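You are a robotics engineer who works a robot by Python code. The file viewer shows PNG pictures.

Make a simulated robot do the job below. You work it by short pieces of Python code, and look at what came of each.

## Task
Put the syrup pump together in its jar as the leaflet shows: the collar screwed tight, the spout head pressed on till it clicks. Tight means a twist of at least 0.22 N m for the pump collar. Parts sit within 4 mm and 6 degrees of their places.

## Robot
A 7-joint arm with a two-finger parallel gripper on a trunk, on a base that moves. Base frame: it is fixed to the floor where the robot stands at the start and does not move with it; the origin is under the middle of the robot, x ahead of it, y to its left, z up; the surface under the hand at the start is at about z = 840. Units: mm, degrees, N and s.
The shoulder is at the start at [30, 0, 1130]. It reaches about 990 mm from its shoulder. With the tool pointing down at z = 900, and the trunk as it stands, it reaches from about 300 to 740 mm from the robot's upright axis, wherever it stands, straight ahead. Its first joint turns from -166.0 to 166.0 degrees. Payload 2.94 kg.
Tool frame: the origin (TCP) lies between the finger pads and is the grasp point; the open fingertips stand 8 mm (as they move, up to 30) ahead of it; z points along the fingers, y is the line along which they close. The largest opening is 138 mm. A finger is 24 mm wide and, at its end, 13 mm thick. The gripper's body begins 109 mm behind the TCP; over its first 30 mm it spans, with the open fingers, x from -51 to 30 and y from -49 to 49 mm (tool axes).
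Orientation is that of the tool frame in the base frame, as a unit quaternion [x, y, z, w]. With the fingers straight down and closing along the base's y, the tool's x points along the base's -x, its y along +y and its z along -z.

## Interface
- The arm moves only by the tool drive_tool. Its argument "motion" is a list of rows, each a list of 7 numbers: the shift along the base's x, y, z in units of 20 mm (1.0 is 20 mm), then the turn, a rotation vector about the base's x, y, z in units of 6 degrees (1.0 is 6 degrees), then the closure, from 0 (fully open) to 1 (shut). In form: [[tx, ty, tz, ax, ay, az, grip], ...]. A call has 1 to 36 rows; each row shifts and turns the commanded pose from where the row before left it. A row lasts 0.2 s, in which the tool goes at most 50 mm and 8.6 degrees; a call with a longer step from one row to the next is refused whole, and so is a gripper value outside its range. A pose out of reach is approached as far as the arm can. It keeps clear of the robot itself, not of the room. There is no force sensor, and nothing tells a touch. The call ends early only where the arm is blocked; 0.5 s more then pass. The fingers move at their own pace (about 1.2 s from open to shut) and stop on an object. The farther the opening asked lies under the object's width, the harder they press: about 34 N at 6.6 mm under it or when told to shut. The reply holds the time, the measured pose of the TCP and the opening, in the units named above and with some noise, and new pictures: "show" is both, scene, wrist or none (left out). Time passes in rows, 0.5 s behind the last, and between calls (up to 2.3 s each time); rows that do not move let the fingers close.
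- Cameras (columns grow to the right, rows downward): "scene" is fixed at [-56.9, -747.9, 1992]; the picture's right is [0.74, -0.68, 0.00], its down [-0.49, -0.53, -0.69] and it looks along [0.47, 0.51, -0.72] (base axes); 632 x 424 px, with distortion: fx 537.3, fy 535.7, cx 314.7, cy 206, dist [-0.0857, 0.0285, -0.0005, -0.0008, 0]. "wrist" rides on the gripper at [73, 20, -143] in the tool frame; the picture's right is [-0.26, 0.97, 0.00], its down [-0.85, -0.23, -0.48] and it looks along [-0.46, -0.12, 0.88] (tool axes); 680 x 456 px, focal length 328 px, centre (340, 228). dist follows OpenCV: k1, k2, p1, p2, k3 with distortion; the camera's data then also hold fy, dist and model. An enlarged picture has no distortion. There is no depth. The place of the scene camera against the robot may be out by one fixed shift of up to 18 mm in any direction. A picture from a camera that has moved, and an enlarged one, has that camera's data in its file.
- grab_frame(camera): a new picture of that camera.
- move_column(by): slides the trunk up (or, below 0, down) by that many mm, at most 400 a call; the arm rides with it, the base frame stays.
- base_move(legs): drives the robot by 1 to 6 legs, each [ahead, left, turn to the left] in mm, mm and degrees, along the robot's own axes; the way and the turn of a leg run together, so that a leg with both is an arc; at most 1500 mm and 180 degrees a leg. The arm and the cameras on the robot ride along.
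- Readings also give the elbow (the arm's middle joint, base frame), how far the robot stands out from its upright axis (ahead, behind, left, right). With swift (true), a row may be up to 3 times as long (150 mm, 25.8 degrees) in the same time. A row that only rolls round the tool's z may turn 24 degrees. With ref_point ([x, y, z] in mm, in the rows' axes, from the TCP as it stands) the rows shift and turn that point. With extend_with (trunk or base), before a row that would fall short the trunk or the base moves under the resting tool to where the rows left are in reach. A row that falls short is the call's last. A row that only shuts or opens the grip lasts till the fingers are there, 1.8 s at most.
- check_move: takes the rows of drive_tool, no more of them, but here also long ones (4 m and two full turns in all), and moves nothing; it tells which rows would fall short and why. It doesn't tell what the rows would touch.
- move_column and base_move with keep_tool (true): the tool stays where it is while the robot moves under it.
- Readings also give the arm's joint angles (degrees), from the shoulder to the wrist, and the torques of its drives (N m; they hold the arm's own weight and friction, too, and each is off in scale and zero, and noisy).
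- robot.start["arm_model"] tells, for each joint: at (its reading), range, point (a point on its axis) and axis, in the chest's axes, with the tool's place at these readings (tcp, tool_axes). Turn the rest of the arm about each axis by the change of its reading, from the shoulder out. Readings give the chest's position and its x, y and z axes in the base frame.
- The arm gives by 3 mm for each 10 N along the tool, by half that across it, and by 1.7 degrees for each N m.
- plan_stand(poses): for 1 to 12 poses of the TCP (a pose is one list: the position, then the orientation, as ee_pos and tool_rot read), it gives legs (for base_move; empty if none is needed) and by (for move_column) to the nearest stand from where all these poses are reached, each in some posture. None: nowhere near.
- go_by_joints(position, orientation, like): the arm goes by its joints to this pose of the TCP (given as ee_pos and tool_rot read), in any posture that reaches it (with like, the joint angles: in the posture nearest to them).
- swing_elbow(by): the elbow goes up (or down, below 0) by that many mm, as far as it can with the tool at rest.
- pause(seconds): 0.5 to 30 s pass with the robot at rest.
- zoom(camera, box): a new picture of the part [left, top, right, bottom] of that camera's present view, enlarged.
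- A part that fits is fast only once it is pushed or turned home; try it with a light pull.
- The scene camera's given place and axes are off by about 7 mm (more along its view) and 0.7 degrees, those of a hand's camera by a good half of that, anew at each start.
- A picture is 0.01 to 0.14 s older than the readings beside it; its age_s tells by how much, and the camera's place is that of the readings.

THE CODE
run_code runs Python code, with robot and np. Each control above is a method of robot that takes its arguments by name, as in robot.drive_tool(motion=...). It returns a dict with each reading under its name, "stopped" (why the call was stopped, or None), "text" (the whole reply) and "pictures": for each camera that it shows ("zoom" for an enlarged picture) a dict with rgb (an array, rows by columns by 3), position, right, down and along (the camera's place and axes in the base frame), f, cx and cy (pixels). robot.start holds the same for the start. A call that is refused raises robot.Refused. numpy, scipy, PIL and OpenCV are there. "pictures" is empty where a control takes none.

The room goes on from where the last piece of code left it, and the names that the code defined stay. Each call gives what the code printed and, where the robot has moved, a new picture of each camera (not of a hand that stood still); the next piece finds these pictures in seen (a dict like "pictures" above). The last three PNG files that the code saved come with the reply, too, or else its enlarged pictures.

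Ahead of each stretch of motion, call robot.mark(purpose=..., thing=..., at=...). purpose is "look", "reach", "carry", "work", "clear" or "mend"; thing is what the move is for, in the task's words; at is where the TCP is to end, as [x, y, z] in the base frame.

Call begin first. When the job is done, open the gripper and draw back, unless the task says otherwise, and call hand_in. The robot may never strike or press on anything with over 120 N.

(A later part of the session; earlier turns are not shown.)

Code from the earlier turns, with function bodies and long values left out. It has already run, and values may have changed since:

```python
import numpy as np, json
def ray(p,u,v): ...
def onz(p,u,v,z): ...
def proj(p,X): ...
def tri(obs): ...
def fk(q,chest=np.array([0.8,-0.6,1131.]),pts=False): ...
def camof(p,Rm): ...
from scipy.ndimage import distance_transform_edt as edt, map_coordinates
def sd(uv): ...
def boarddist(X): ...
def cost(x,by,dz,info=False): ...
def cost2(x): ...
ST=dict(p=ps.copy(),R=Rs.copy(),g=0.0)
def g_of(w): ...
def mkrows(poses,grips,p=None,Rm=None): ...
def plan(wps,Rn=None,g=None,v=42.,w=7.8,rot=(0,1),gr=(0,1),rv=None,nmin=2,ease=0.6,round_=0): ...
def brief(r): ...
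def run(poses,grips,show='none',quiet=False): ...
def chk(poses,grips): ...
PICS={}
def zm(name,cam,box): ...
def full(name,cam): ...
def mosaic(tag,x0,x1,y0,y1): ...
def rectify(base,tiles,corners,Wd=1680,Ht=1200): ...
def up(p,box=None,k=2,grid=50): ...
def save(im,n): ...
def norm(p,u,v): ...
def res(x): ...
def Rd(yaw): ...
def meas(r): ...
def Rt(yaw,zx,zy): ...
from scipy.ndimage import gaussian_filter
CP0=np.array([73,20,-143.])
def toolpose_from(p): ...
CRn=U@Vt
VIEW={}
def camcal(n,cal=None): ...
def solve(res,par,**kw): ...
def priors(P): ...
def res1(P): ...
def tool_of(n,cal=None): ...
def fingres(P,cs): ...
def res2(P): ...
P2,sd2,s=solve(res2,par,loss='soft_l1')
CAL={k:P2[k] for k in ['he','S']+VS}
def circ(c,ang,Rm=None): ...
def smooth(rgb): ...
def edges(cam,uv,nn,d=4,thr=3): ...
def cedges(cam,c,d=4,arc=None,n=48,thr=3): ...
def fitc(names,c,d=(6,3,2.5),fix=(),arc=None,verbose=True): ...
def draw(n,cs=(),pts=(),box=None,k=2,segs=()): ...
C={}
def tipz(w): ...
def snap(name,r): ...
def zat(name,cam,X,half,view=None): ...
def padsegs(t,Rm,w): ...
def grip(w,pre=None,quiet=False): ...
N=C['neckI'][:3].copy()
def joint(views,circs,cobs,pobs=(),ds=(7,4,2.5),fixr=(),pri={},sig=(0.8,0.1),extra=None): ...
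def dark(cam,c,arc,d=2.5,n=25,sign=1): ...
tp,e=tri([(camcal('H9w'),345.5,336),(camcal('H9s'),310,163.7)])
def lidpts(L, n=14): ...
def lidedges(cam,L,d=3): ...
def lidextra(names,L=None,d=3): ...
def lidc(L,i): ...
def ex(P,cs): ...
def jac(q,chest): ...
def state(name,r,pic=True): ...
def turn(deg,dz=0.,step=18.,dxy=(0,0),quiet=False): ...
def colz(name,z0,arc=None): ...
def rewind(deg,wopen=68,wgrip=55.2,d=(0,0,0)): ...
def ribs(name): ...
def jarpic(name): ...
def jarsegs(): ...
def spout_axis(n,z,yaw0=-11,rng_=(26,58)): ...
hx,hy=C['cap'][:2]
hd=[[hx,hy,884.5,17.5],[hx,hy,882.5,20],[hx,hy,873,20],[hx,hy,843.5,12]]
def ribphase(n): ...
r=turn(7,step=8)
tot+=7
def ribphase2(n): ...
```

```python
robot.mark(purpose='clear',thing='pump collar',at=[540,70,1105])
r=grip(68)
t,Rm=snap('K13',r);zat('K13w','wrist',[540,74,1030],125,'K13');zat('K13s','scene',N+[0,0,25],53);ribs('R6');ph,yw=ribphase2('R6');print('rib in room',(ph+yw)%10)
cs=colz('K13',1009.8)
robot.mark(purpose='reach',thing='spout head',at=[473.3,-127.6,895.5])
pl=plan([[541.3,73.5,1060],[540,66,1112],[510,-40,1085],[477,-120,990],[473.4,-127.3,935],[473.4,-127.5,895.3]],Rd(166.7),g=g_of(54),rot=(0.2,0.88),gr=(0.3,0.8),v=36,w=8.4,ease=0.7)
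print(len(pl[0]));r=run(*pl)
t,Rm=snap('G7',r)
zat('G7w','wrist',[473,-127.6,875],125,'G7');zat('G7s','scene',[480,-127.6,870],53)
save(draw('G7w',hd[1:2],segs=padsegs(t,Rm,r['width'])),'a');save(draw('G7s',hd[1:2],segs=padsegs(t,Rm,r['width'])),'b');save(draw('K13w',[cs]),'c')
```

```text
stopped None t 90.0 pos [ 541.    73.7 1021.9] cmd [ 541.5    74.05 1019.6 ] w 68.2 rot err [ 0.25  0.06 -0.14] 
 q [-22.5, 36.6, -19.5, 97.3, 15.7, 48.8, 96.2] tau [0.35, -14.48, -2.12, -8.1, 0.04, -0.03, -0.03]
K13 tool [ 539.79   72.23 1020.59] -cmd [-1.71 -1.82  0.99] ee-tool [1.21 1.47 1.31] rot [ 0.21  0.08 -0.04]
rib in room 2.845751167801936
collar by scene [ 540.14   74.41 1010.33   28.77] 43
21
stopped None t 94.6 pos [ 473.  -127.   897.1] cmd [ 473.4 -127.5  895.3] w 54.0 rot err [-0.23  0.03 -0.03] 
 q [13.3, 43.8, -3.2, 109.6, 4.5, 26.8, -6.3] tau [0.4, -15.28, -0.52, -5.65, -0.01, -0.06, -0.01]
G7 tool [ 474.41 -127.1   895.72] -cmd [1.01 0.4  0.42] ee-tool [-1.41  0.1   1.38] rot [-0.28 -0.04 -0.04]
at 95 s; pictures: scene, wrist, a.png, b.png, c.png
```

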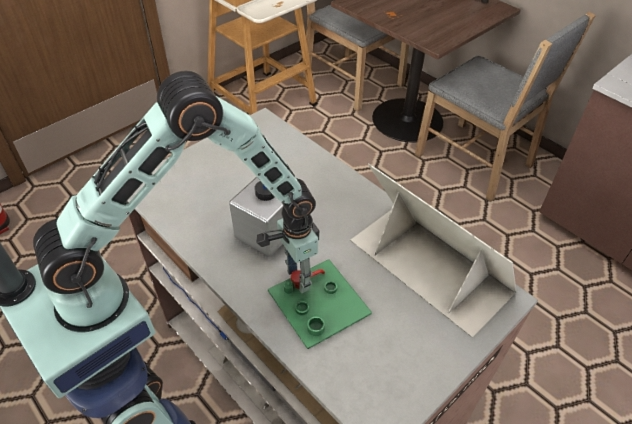

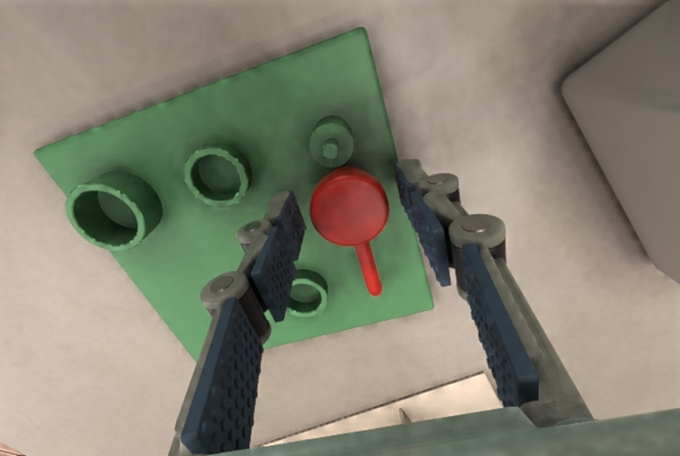

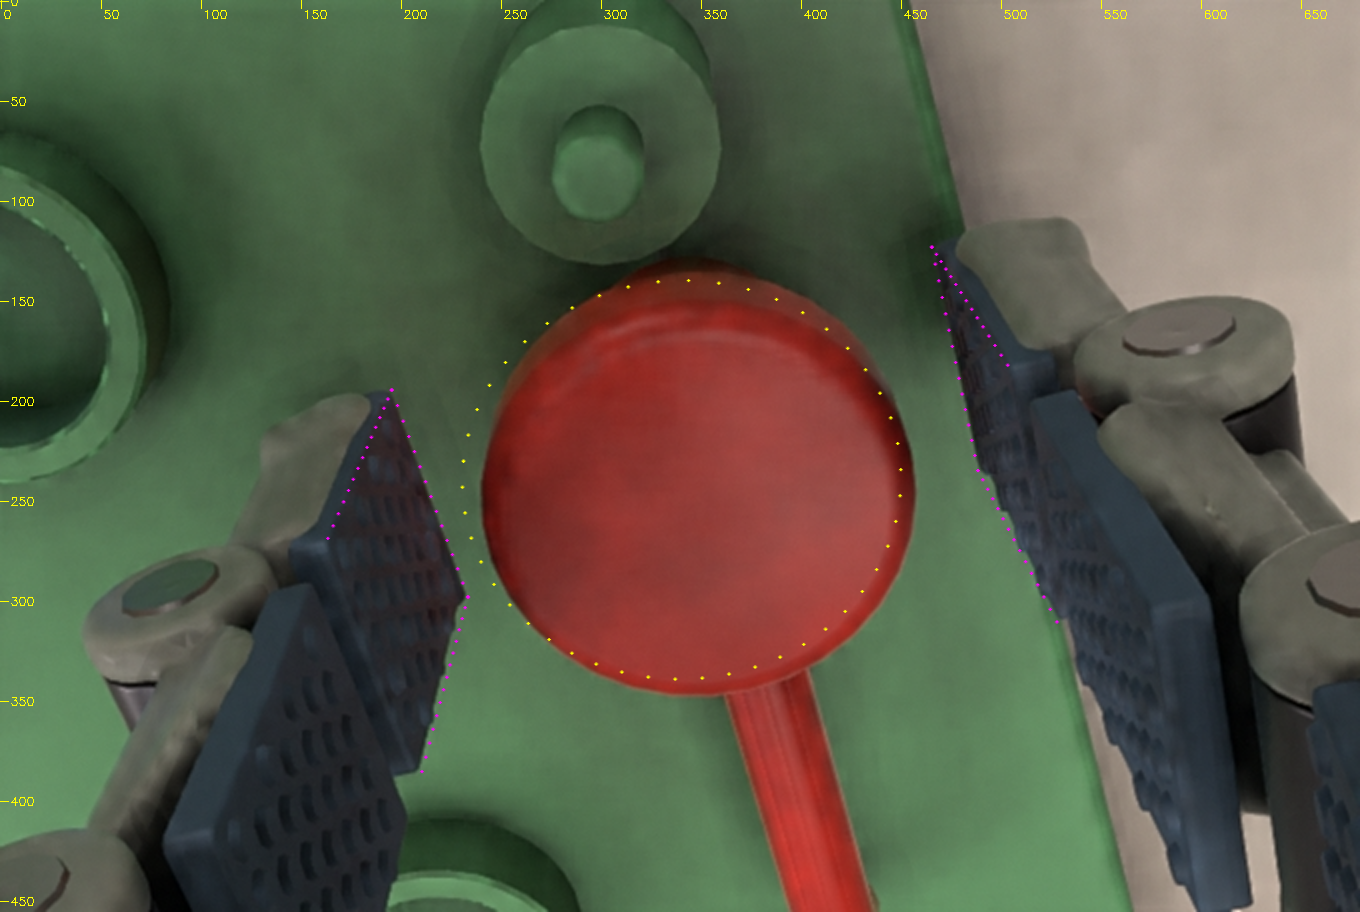

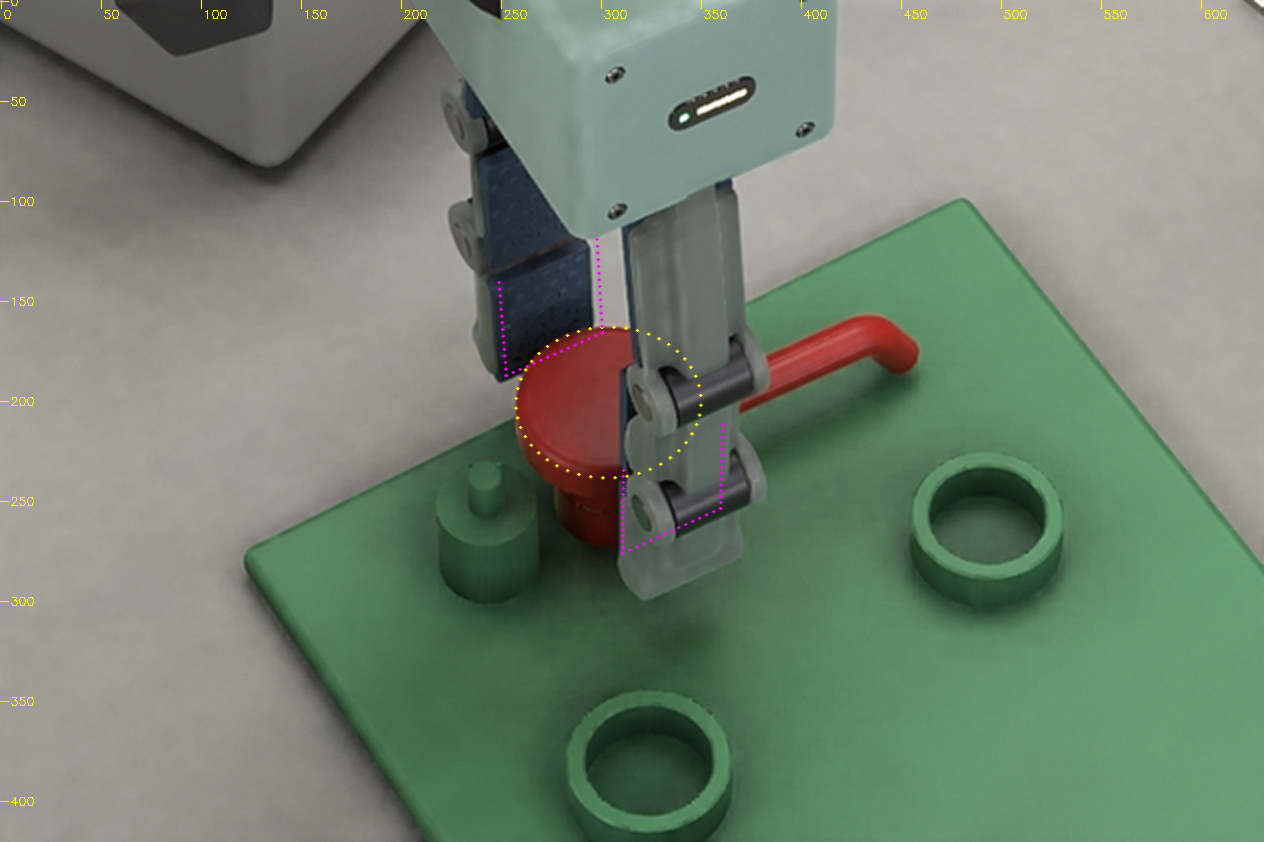

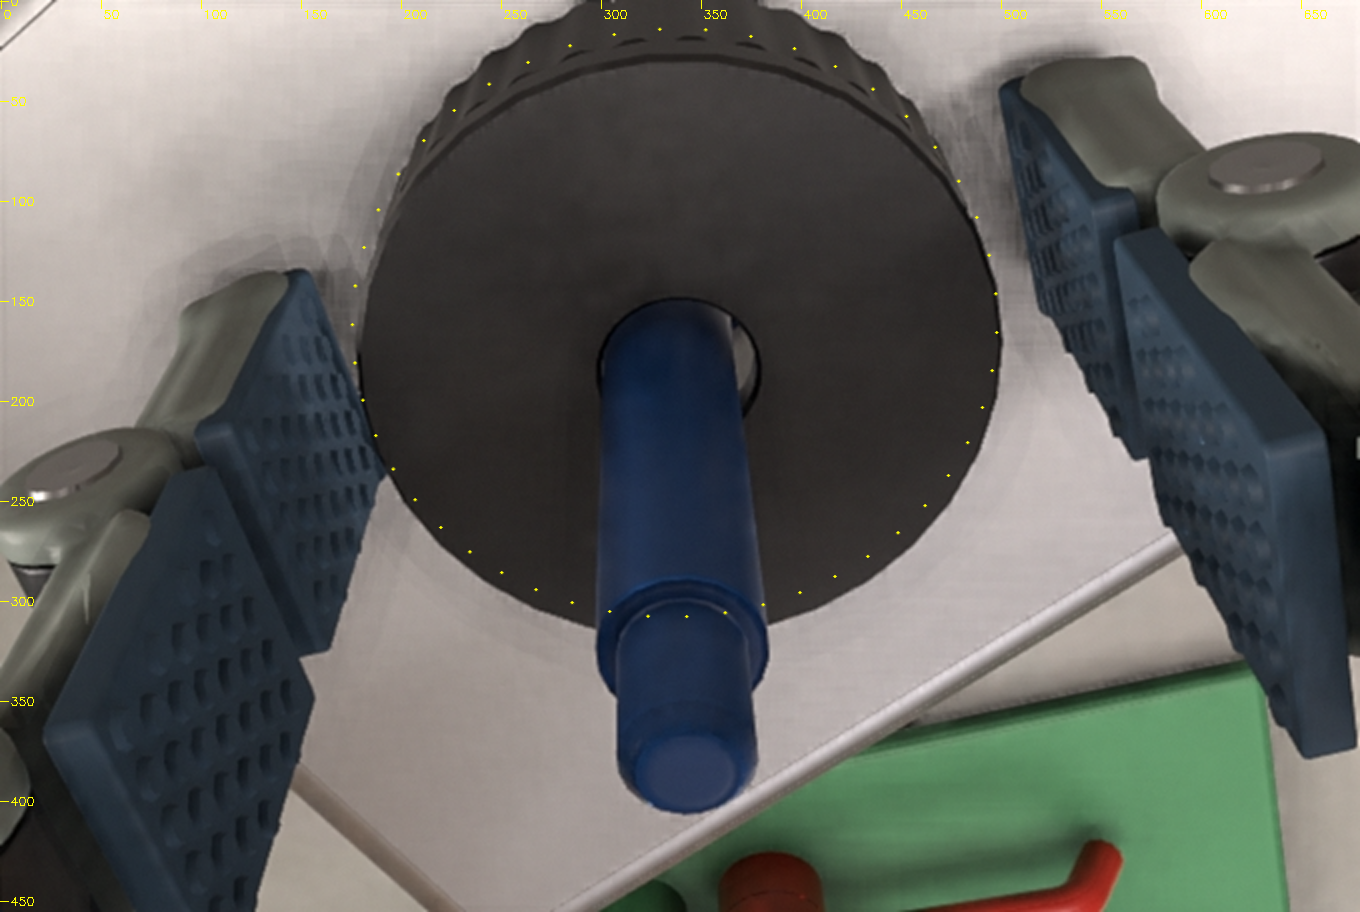

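```python
c=fitc(['G7w'],[hx+1.2,hy+1.3,882.8,19.7],fix=(2,),arc=(85,275));o=Rm.T@(c[:3]-t);print('cap in tool',o)
CAL['K13']=np.array([0.5,1.8,-0.3,0,0,0])
joint(['K13'],{'cf':[540.3,74.4,1009.9,28.77]},[('K13w','cf',(100,160)),('K13w','cf',(-160,-100)),('K13w','cf',(-50,50)),('K13s','cf',(-30,60)),('K13s','cf',(150,220))],ds=(4,2.5),fixr=('cf',),pri={'cf':[.2,.2,.3,1]},sig=(1,0.1))
zat('T1s','scene',N+[0,0,25],53)
save(np.hstack([draw(n,[C['cf'],[*tp,3]],box=[256,120,376,300],k=5) for n in('K13s','T1s')]),'c')
sh=Rm@[o[0],o[1],0];sh[2]=0
r=grip(30,pre=(sh,47))
t,Rm=snap('G8',r);zat('G8w','wrist',[485,-130,875],135,'G8')
c=fitc(['G8w'],np.r_[(t+Rm@[0,0,13])[:2],882.8,19.7],fix=(2,),arc=(120,240));print('cap in tool',Rm.T@(c[:3]-t))
save(draw('G8w',[c],segs=padsegs(t,Rm,r['width'])+[(np.r_[c[:2],864],np.r_[c[:2],864]-70*Rm[:,0])]),'a')
```

```text
['G7w'] [ 475.5  -127.16  882.8    19.8 ] n 48 med 0.19
cap in tool [-1.05  0.26 12.92]
K13 [ 0.48  1.93 -1.04  0.01  0.01  0.  ] sd [0.35 0.49 0.51 0.1  0.09 0.1 ]
cf [ 540.22   74.69 1010.41   28.76] sd [0.23 0.42 0.45 0.03]
[('K13w', 'cf', 32, 0.18), ('K13w', 'cf', 32, 0.15), ('K13w', 'cf', 32, 0.22), ('K13s', 'cf', 32, 0.96), ('K13s', 'cf', 24, 0.54)]
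stopped None t 95.3 pos [ 473.  -126.9  897.3] cmd [ 474.48 -127.49  895.3 ] w 39.3 rot err [-0.23  0.03 -0.03] 
 q [13.3, 43.8, -3.2, 109.6, 4.5, 26.7, -6.3] tau [0.74, -14.8, -0.62, -5.9, -0.05, 0.03, -0.07]
G8 tool [ 474.39 -127.02  895.87] -cmd [-0.08  0.47  0.57] ee-tool [-1.39  0.12  1.43] rot [-0.29 -0.07 -0.04]
['G8w'] [ 475.7  -127.52  882.8    19.58] n 48 med 0.13
cap in tool [-1.36 -0.13 13.07]
at 95 s; pictures: scene, wrist, c.png, a.png
```

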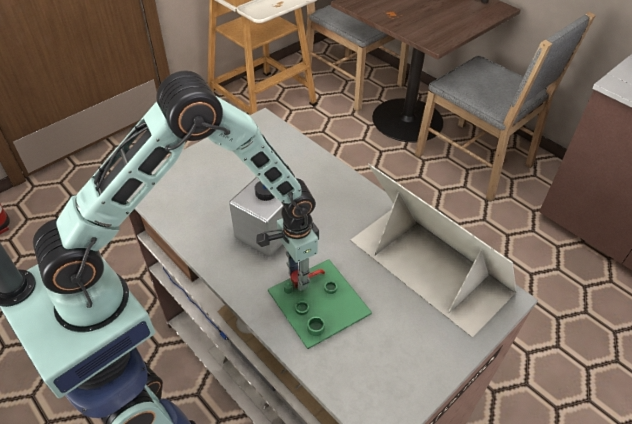

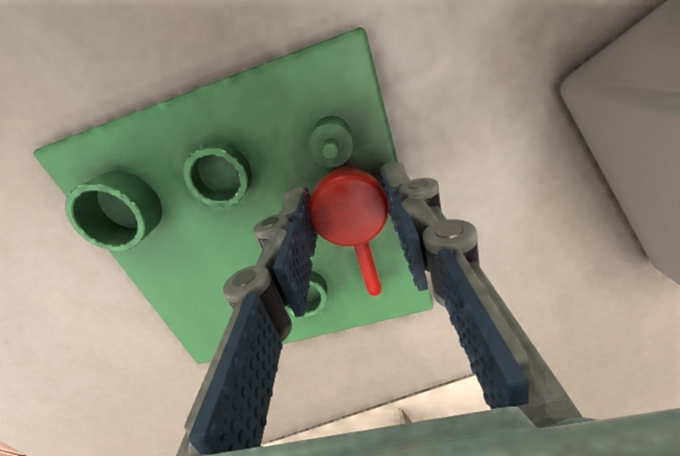

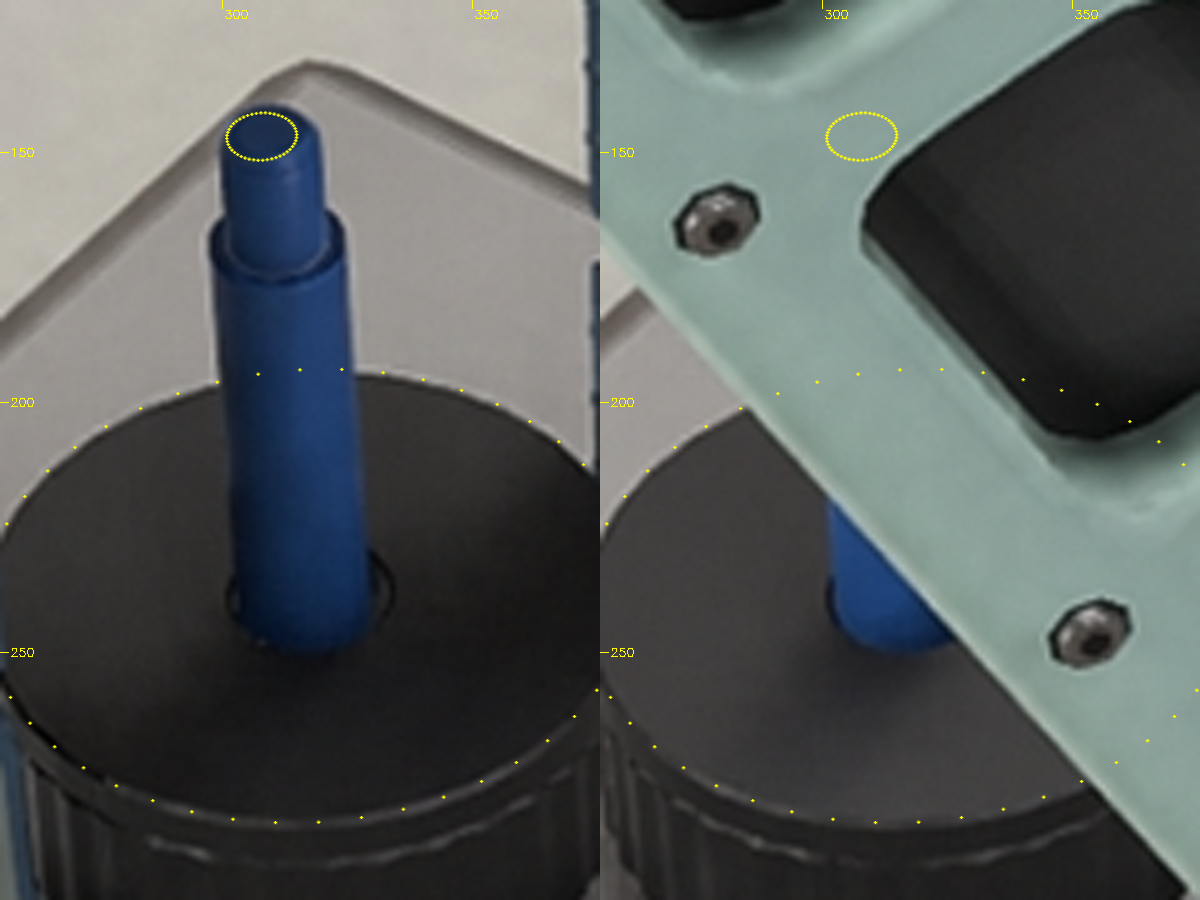

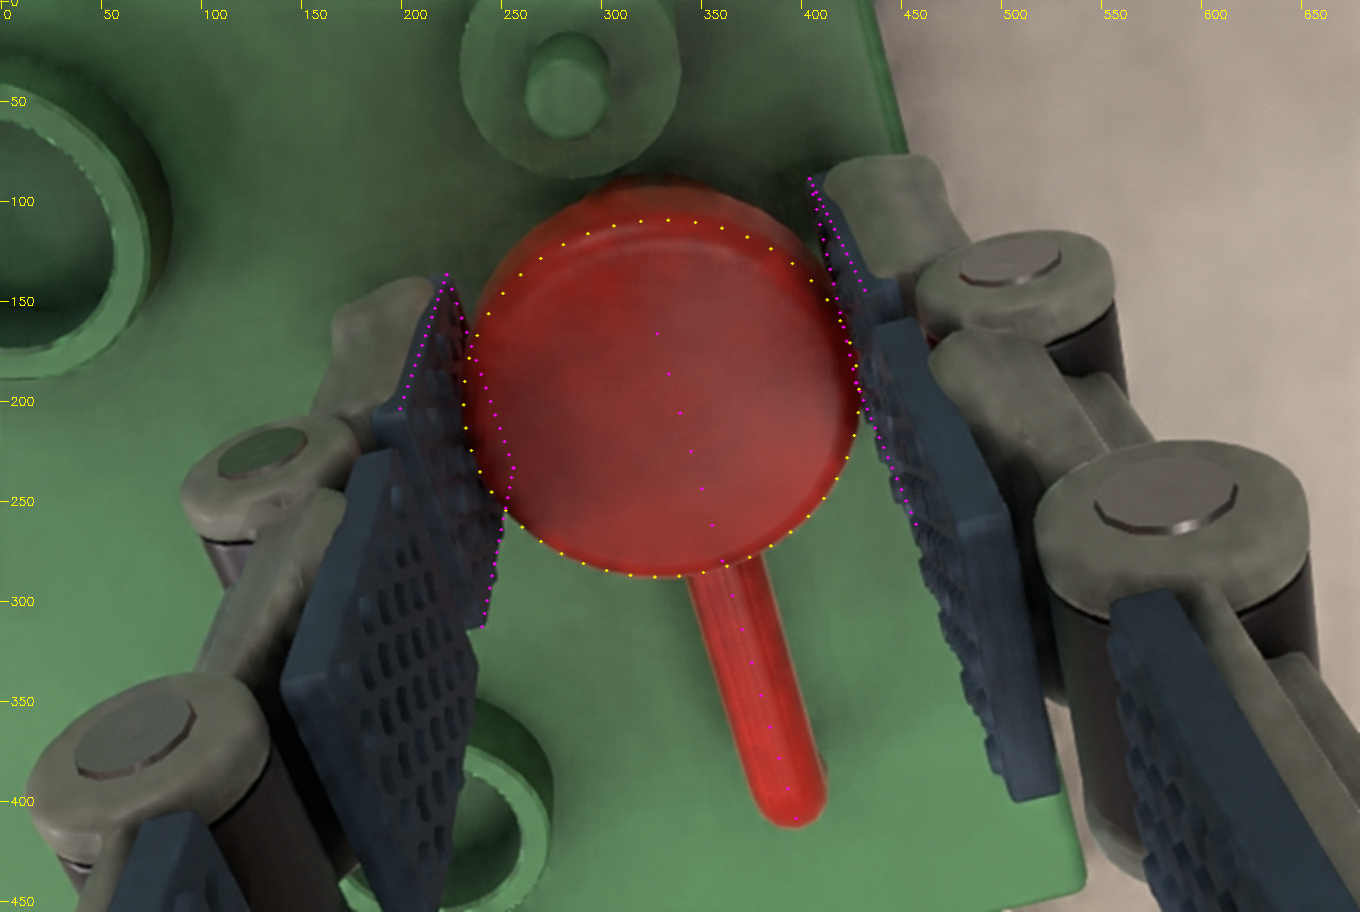

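```python
tp2,e=tri([(camcal('K13w'),343,385.5),(camcal('K13s'),308.5,146.6)]);print(tp2,e)
robot.mark(purpose='carry',thing='spout head',at=[537.6,74,1132])
p0=ST['p'].copy();goal=np.array([tp2[0]-1.2,tp2[1]-0.3,1131.5])
pl=plan([p0+[0,0,40],[484,-95,1040],[515,0,1135],[535,60,1146],goal],Rd(193.2),rot=(0.12,0.9),v=36,ease=0.85)
r=run(*pl)
t,Rm=snap('E1',r)
zat('E1w','wrist',[539,74,1065],110,'E1');zat('E1s','scene',[545,74,1065],53);zm('E1j','wrist',[170,0,540,300]);VIEW['E1j']='E1'
H_=lambda z,rr:np.r_[t+Rm@[-1.3,-0.1,z],rr]
save(draw('E1w',[H_(13,19.6),H_(52.4,12),C['cf'],[*tp2,3]]),'a');save(draw('E1s',[H_(13,19.6),H_(52.4,12),C['cf'],[*tp2,3]],box=[216,70,436,340],k=4),'b')
```

```text
[ 539.2    74.52 1066.58] [0.0999871453230216, 0.09998714532319088]
stopped None t 99.0 pos [ 537.6   75.3 1133.6] cmd [ 538.     74.22 1131.5 ] w 39.3 rot err [-0.11 -0.01 -0.11] 
 q [-4.4, 25.9, 5.4, 92.1, -2.8, 62.1, -2.4] tau [0.6, -13.75, 0.32, -9.22, 0.02, -0.11, -0.05]
E1 tool [ 539.11   74.25 1131.31] -cmd [ 1.11  0.03 -0.19] ee-tool [-1.51  1.05  2.29] rot [-0.09 -0.16 -0.32]
at 99 s; pictures: scene, wrist, a.png, b.png
```

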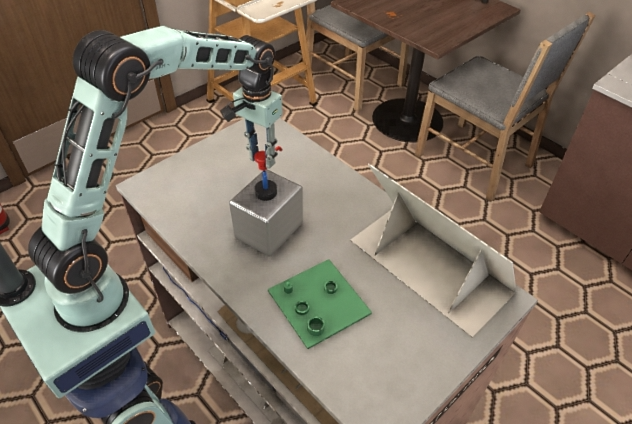

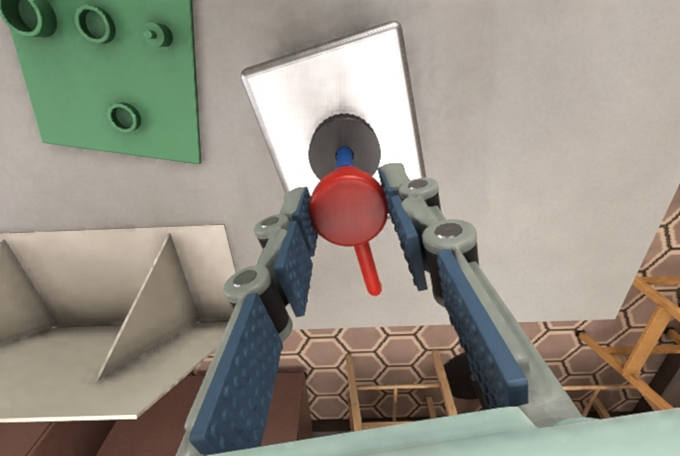

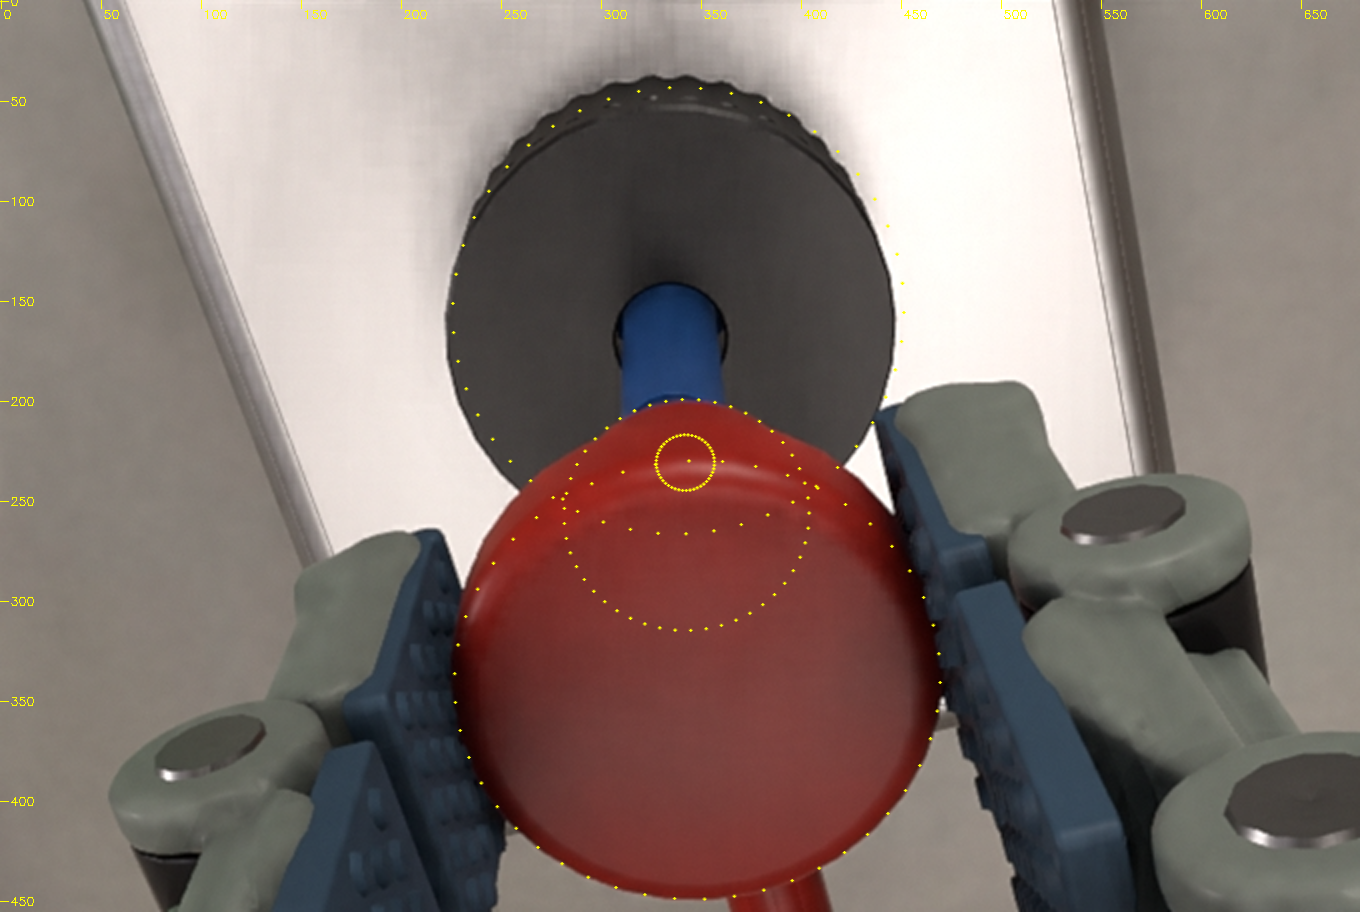

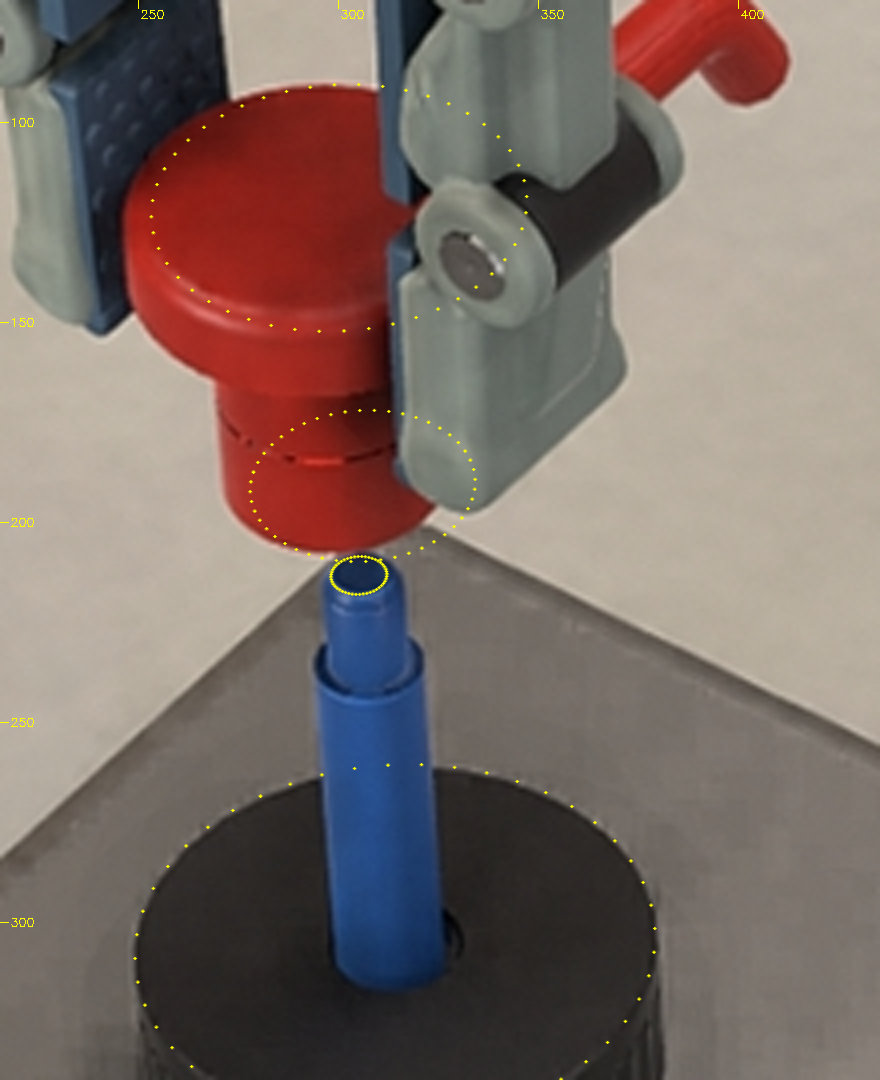

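```python
CAL['E1']=np.array([-2.4,1.4,0,0,0,0]);C['cf']=np.array([540.3,74.5,1010.0,28.77])
joint(['E1'],{'hc':[538,75.9,1118.3,19.6],'hb':[538,75.9,1080,12]},
 [('E1w','cf',(55,115)),('E1w','cf',(-115,-55)),('E1w','cf',(-40,40)),('E1w','hc',(110,165)),('E1w','hc',(-160,-110)),('E1s','hc',(-170,-100)),('E1s','hc',(165,190)),('E1s','hb',(-90,-10)),('E1s','hb',(20,50)),('E1w','hb',(-45,-25)),('E1w','hb',(25,45))],
 ds=(5,3,2.5),sig=(1.2,0.1),extra=lambda P,cs:[(P['hb']-P['hc'])[:2]/0.3])
t,Rm=tool_of('E1');print('tool',t,t-ST['p'],'cap in tool',Rm.T@(C['hc'][:3]-t),'socket in tool',Rm.T@(C['hb'][:3]-t),'to tip',tp2-C['hb'][:3])
stem=[[*tp2,3],[tp2[0],tp2[1],1054.2,6],[539.35,74.55,1010,6]]
save(draw('E1w',[C['hc'],C['hb'],C['cf']]+stem,box=[200,20,500,456],k=3),'a');save(draw('E1s',[C['hc'],C['hb'],C['cf']]+stem,box=[216,70,436,340],k=4),'b')
```

```text
E1 [-1.86  0.78 -0.39  0.02  0.04  0.01] sd [0.41 0.46 0.35 0.1  0.09 0.1 ]
hc [ 537.75   75.26 1119.24   19.5 ] sd [0.21 0.19 0.3  0.14]
hb [ 537.82   75.35 1081.18   11.98] sd [0.2  0.15 0.25 0.19]
[('E1w', 'cf', 31, 0.21), ('E1w', 'cf', 31, 0.18), ('E1w', 'cf', 24, 1.92), ('E1w', 'hc', 30, 0.2), ('E1w', 'hc', 32, 0.23), ('E1s', 'hc', 32, 0.15), ('E1s', 'hc', 32, 0.03), ('E1s', 'hb', 32, 0.06), ('E1s', 'hb', 32, 0.09), ('E1w', 'hb', 32, 0.08), ('E1w', 'hb', 32, 0.13)]
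tool [ 537.14   75.09 1130.86] [-0.86  0.87 -0.64] cap in tool [-0.62  0.05 11.62] socket in tool [-0.64  0.18 49.68] to tip [  1.38  -0.82 -14.61]
at 99 s; pictures: a.png, b.png
```

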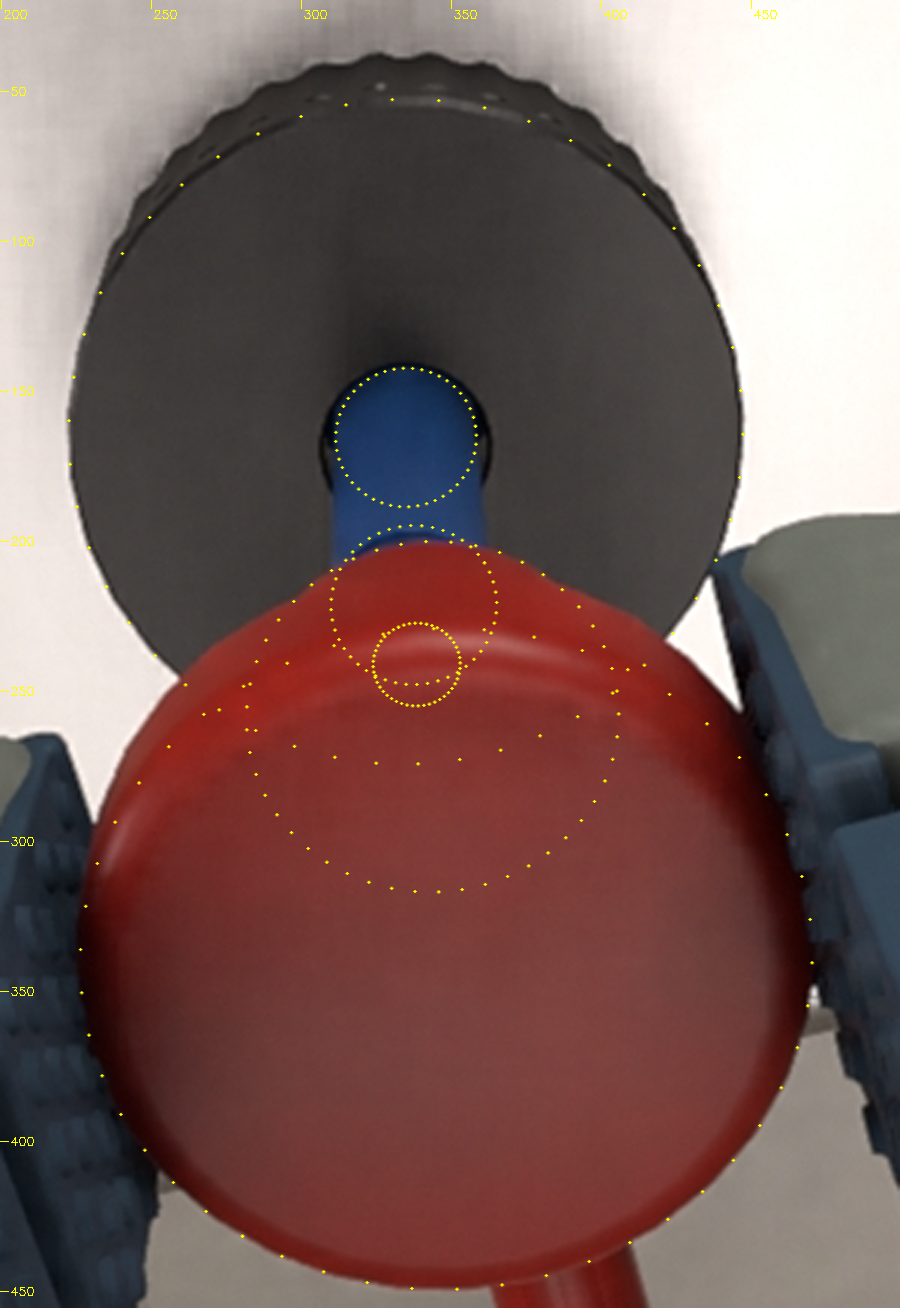

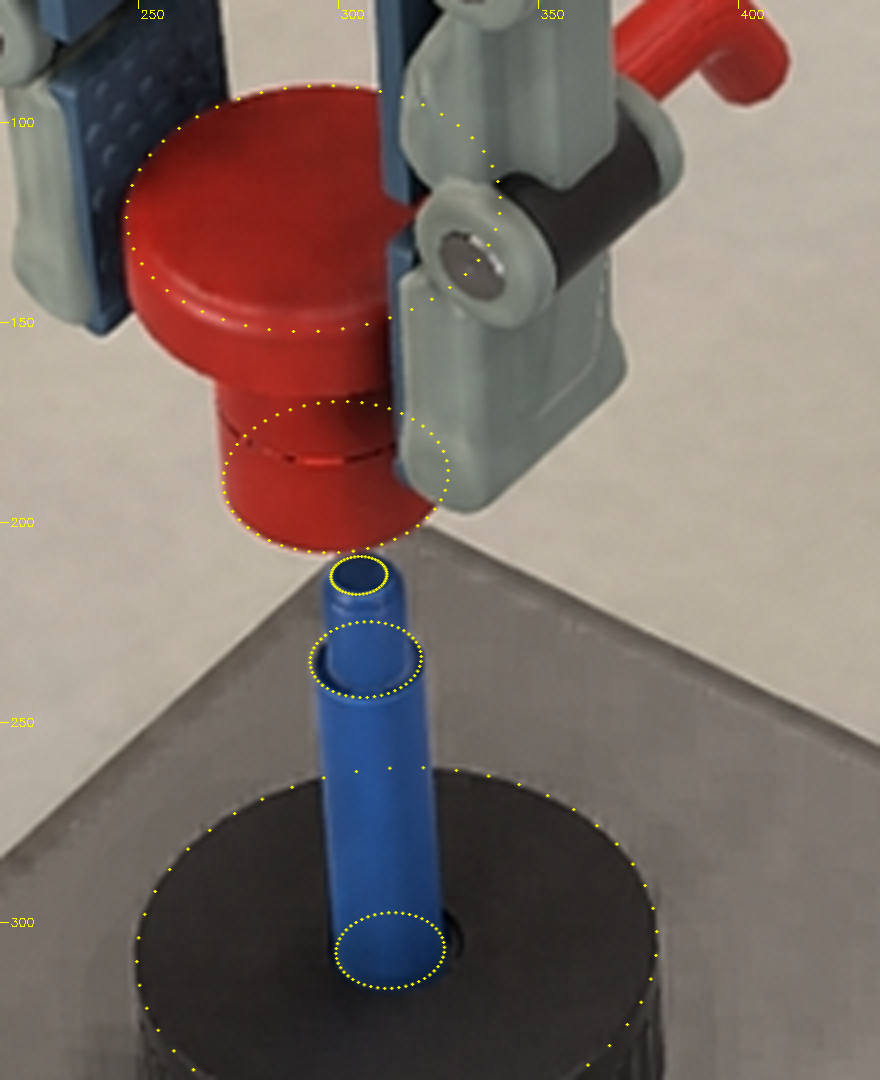

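```python
TIP=np.array([539.4,74.45,1066.6])
robot.mark(purpose='carry',thing='spout head',at=[539.6,73.3,1120])
r=run(*plan([ST['p']+[1.6,-0.9,-11.5]],v=4))
def headfit(name,r,dz,off=(0,0)):
    t,Rm=snap(name,r);zat(name+'w','wrist',t+Rm@[0,0,55],110,name);zat(name+'s','scene',[545,74,1065],53)
    CAL[name]=np.r_[np.array([TIP[0]-0.6+off[0],TIP[1]-0.1+off[1],1130.9+dz])-t,0,0,0]
    joint([name],{'hc':[TIP[0]+off[0],TIP[1]+off[1],1119.2+dz,19.5],'hb':[TIP[0]+off[0],TIP[1]+off[1],1081.2+dz,12]},
     [(name+'w','cf',(55,105)),(name+'w','cf',(-105,-55)),(name+'w','hc',(110,160)),(name+'w','hc',(-160,-110)),(name+'s','hc',(-170,-100)),(name+'s','hc',(165,190)),(name+'s','hb',(-90,-25)),(name+'s','hb',(25,50)),(name+'w','hb',(-45,-30)),(name+'w','hb',(30,45))],
     ds=(6,3,2.5),sig=(1.5,0.1),fixr=('hc','hb'),extra=lambda P,cs:[(P['hb']-P['hc'])[:2]/0.3])
    t,Rm=tool_of(name);print('tool',t,t-ST['p'],'cap in tool',Rm.T@(C['hc'][:3]-t),'socket in tool',Rm.T@(C['hb'][:3]-t),'to tip',TIP-C['hb'][:3])
    stem=[[*TIP,3],[TIP[0],TIP[1],1054.2,6]]
    save(draw(name+'w',[C['hc'],C['hb'],C['cf']],box=[200,0,500,456],k=2),'a');save(draw(name+'s',[C['hc'],C['hb'],C['cf']]+stem,box=[216,90,436,340],k=4),'b')
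    return t,Rm
t,Rm=headfit('E2',r,-11.5)
```

```text
stopped None t 100.3 pos [ 539.1   72.5 1122. ] cmd [ 539.6    73.32 1120.  ] w 39.3 rot err [-0.11 -0.01 -0.23] 
 q [-4.2, 26.8, 5.3, 92.7, -2.8, 60.6, -2.6] tau [0.59, -14.18, 0.1, -9.03, -0.06, -0.1, -0.07]
E2 tool [ 539.65   72.81 1120.62] -cmd [ 0.05 -0.51  0.62] ee-tool [-0.55 -0.31  1.38] rot [-0.16 -0.01 -0.22]
E2 [-0.81  1.13 -1.67 -0.03 -0.08  0.  ] sd [0.48 0.46 0.26 0.1  0.12 0.1 ]
hc [ 539.58   74.02 1107.46   19.5 ] sd [0.2  0.17 0.21 0.02]
hb [ 539.64   74.05 1069.47   12.  ] sd [0.13 0.13 0.2  0.02]
[('E2w', 'cf', 32, 0.2), ('E2w', 'cf', 32, 0.22), ('E2w', 'hc', 28, 0.19), ('E2w', 'hc', 32, 0.21), ('E2s', 'hc', 32, 0.11), ('E2s', 'hc', 32, 0.05), ('E2s', 'hb', 32, 0.24), ('E2s', 'hb', 32, 0.11), ('E2w', 'hb', 32, 0.16), ('E2w', 'hb', 32, 0.11)]
tool [ 539.04   73.86 1119.06] [-0.56  0.54 -0.94] cap in tool [-0.56  0.07 11.6 ] socket in tool [-0.6   0.22 49.59] to tip [-0.24  0.4  -2.87]
at 100 s; pictures: scene, wrist, a.png, b.png
```

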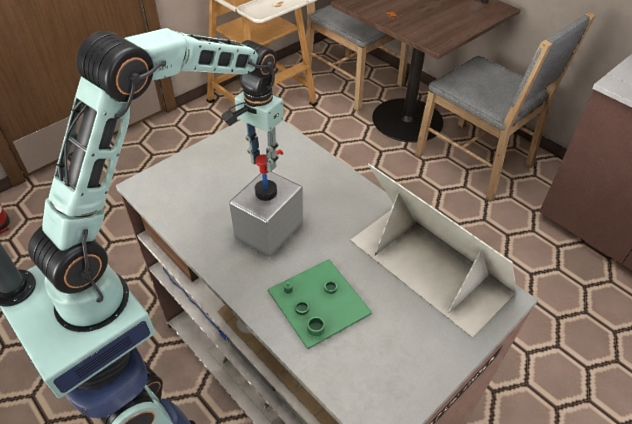

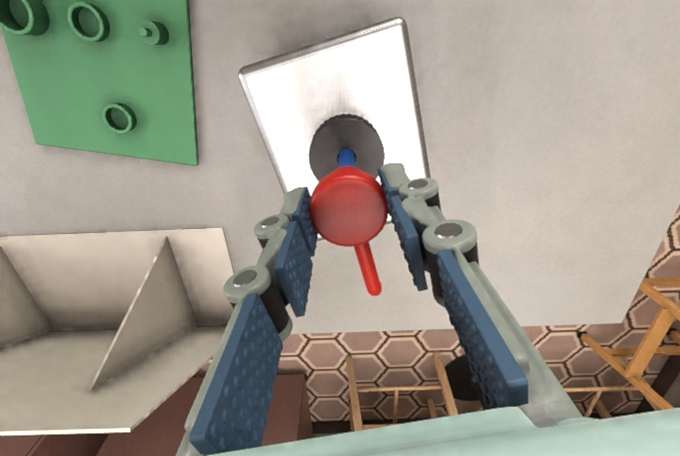

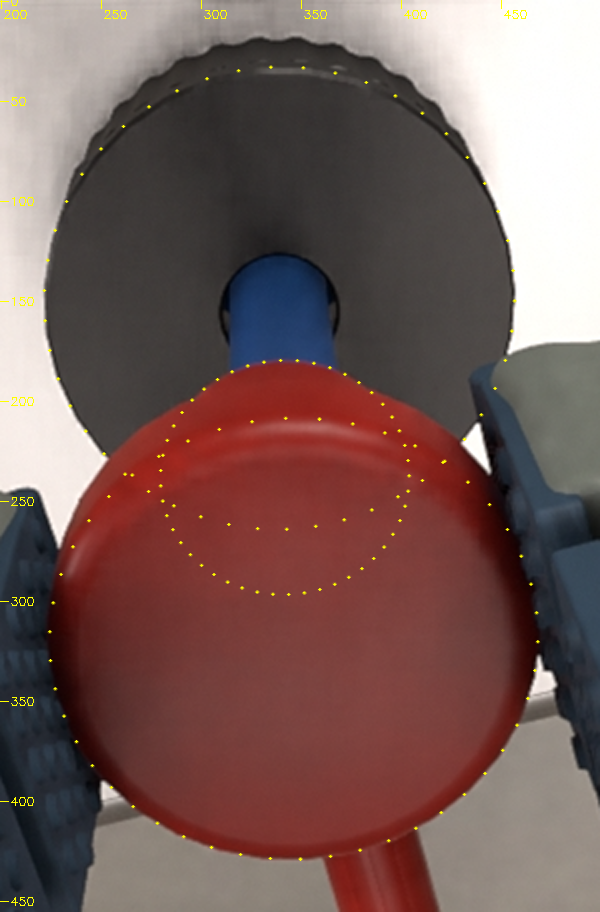

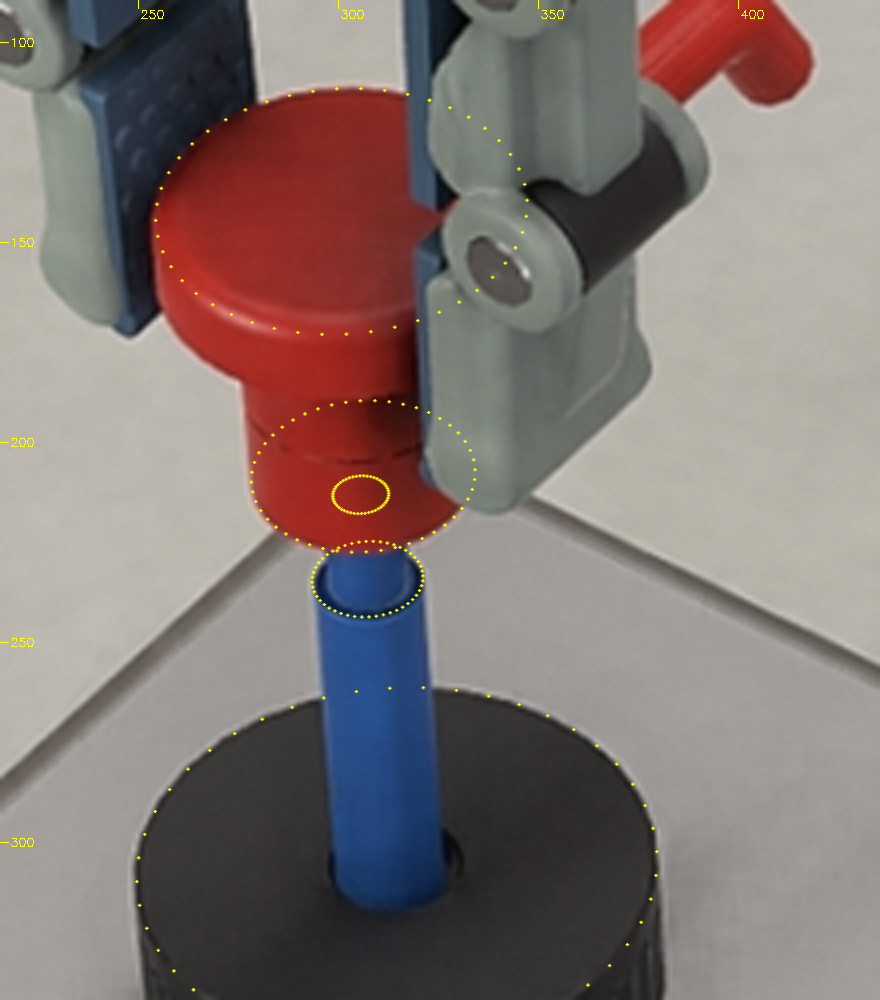

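```python
TAU0=np.array(r['joint torques'])
def force(r):
    J=jac(r['joint angles'],np.array(r['chest position']));d=np.array(r['joint torques'])-TAU0;j=J[2]
    return round(float(-(j[[1,3]]@d[[1,3]])/(j[[1,3]]@j[[1,3]])),1)
robot.mark(purpose='work',thing='spout head',at=[539.4,73.7,1102])
p0=ST['p'].copy()
r=run(*plan([p0+[-0.2,0.35,-3],p0+[-0.2,0.35,-18]],v=3))
print('push N',force(r))
dz=(r['ee_pos'][2]-1.6)-1131.5
t,Rm=headfit('E3',r,dz)
```

```text
stopped None t 102.4 pos [ 538.8   73.6 1106.7] cmd [ 539.4    73.67 1102.  ] w 39.3 rot err [-0.07 -0.35 -0.34] 
 q [-4.4, 27.8, 5.3, 93.8, -3.0, 58.3, -2.3] tau [0.83, -10.25, 0.03, -6.78, 0.01, 0.07, -0.11]
push N 7.5
E3 tool [ 539.34   73.8  1105.19] -cmd [-0.06  0.13  3.19] ee-tool [-0.54 -0.2   1.51] rot [-0.13 -0.37 -0.21]
E3 [-0.62  0.86 -0.11 -0.04 -0.04  0.  ] sd [0.42 0.47 0.26 0.11 0.11 0.1 ]
hc [ 539.44   74.72 1093.65   19.5 ] sd [0.2  0.16 0.21 0.02]
hb [ 539.67   74.77 1055.62   12.  ] sd [0.12 0.12 0.19 0.02]
[('E3w', 'cf', 31, 0.19), ('E3w', 'cf', 27, 0.28), ('E3w', 'hc', 30, 0.3), ('E3w', 'hc', 32, 0.25), ('E3s', 'hc', 32, 0.1), ('E3s', 'hc', 32, 0.07), ('E3s', 'hb', 32, 0.31), ('E3s', 'hb', 32, 0.13), ('E3w', 'hb', 32, 0.17), ('E3w', 'hb', 32, 0.12)]
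tool [ 538.82   74.56 1105.14] [-0.58  0.89  3.14] cap in tool [-0.57  0.06 11.49] socket in tool [-0.56  0.23 49.52] to tip [-0.27 -0.32 10.98]
at 102 s; pictures: scene, wrist, a.png, b.png
```

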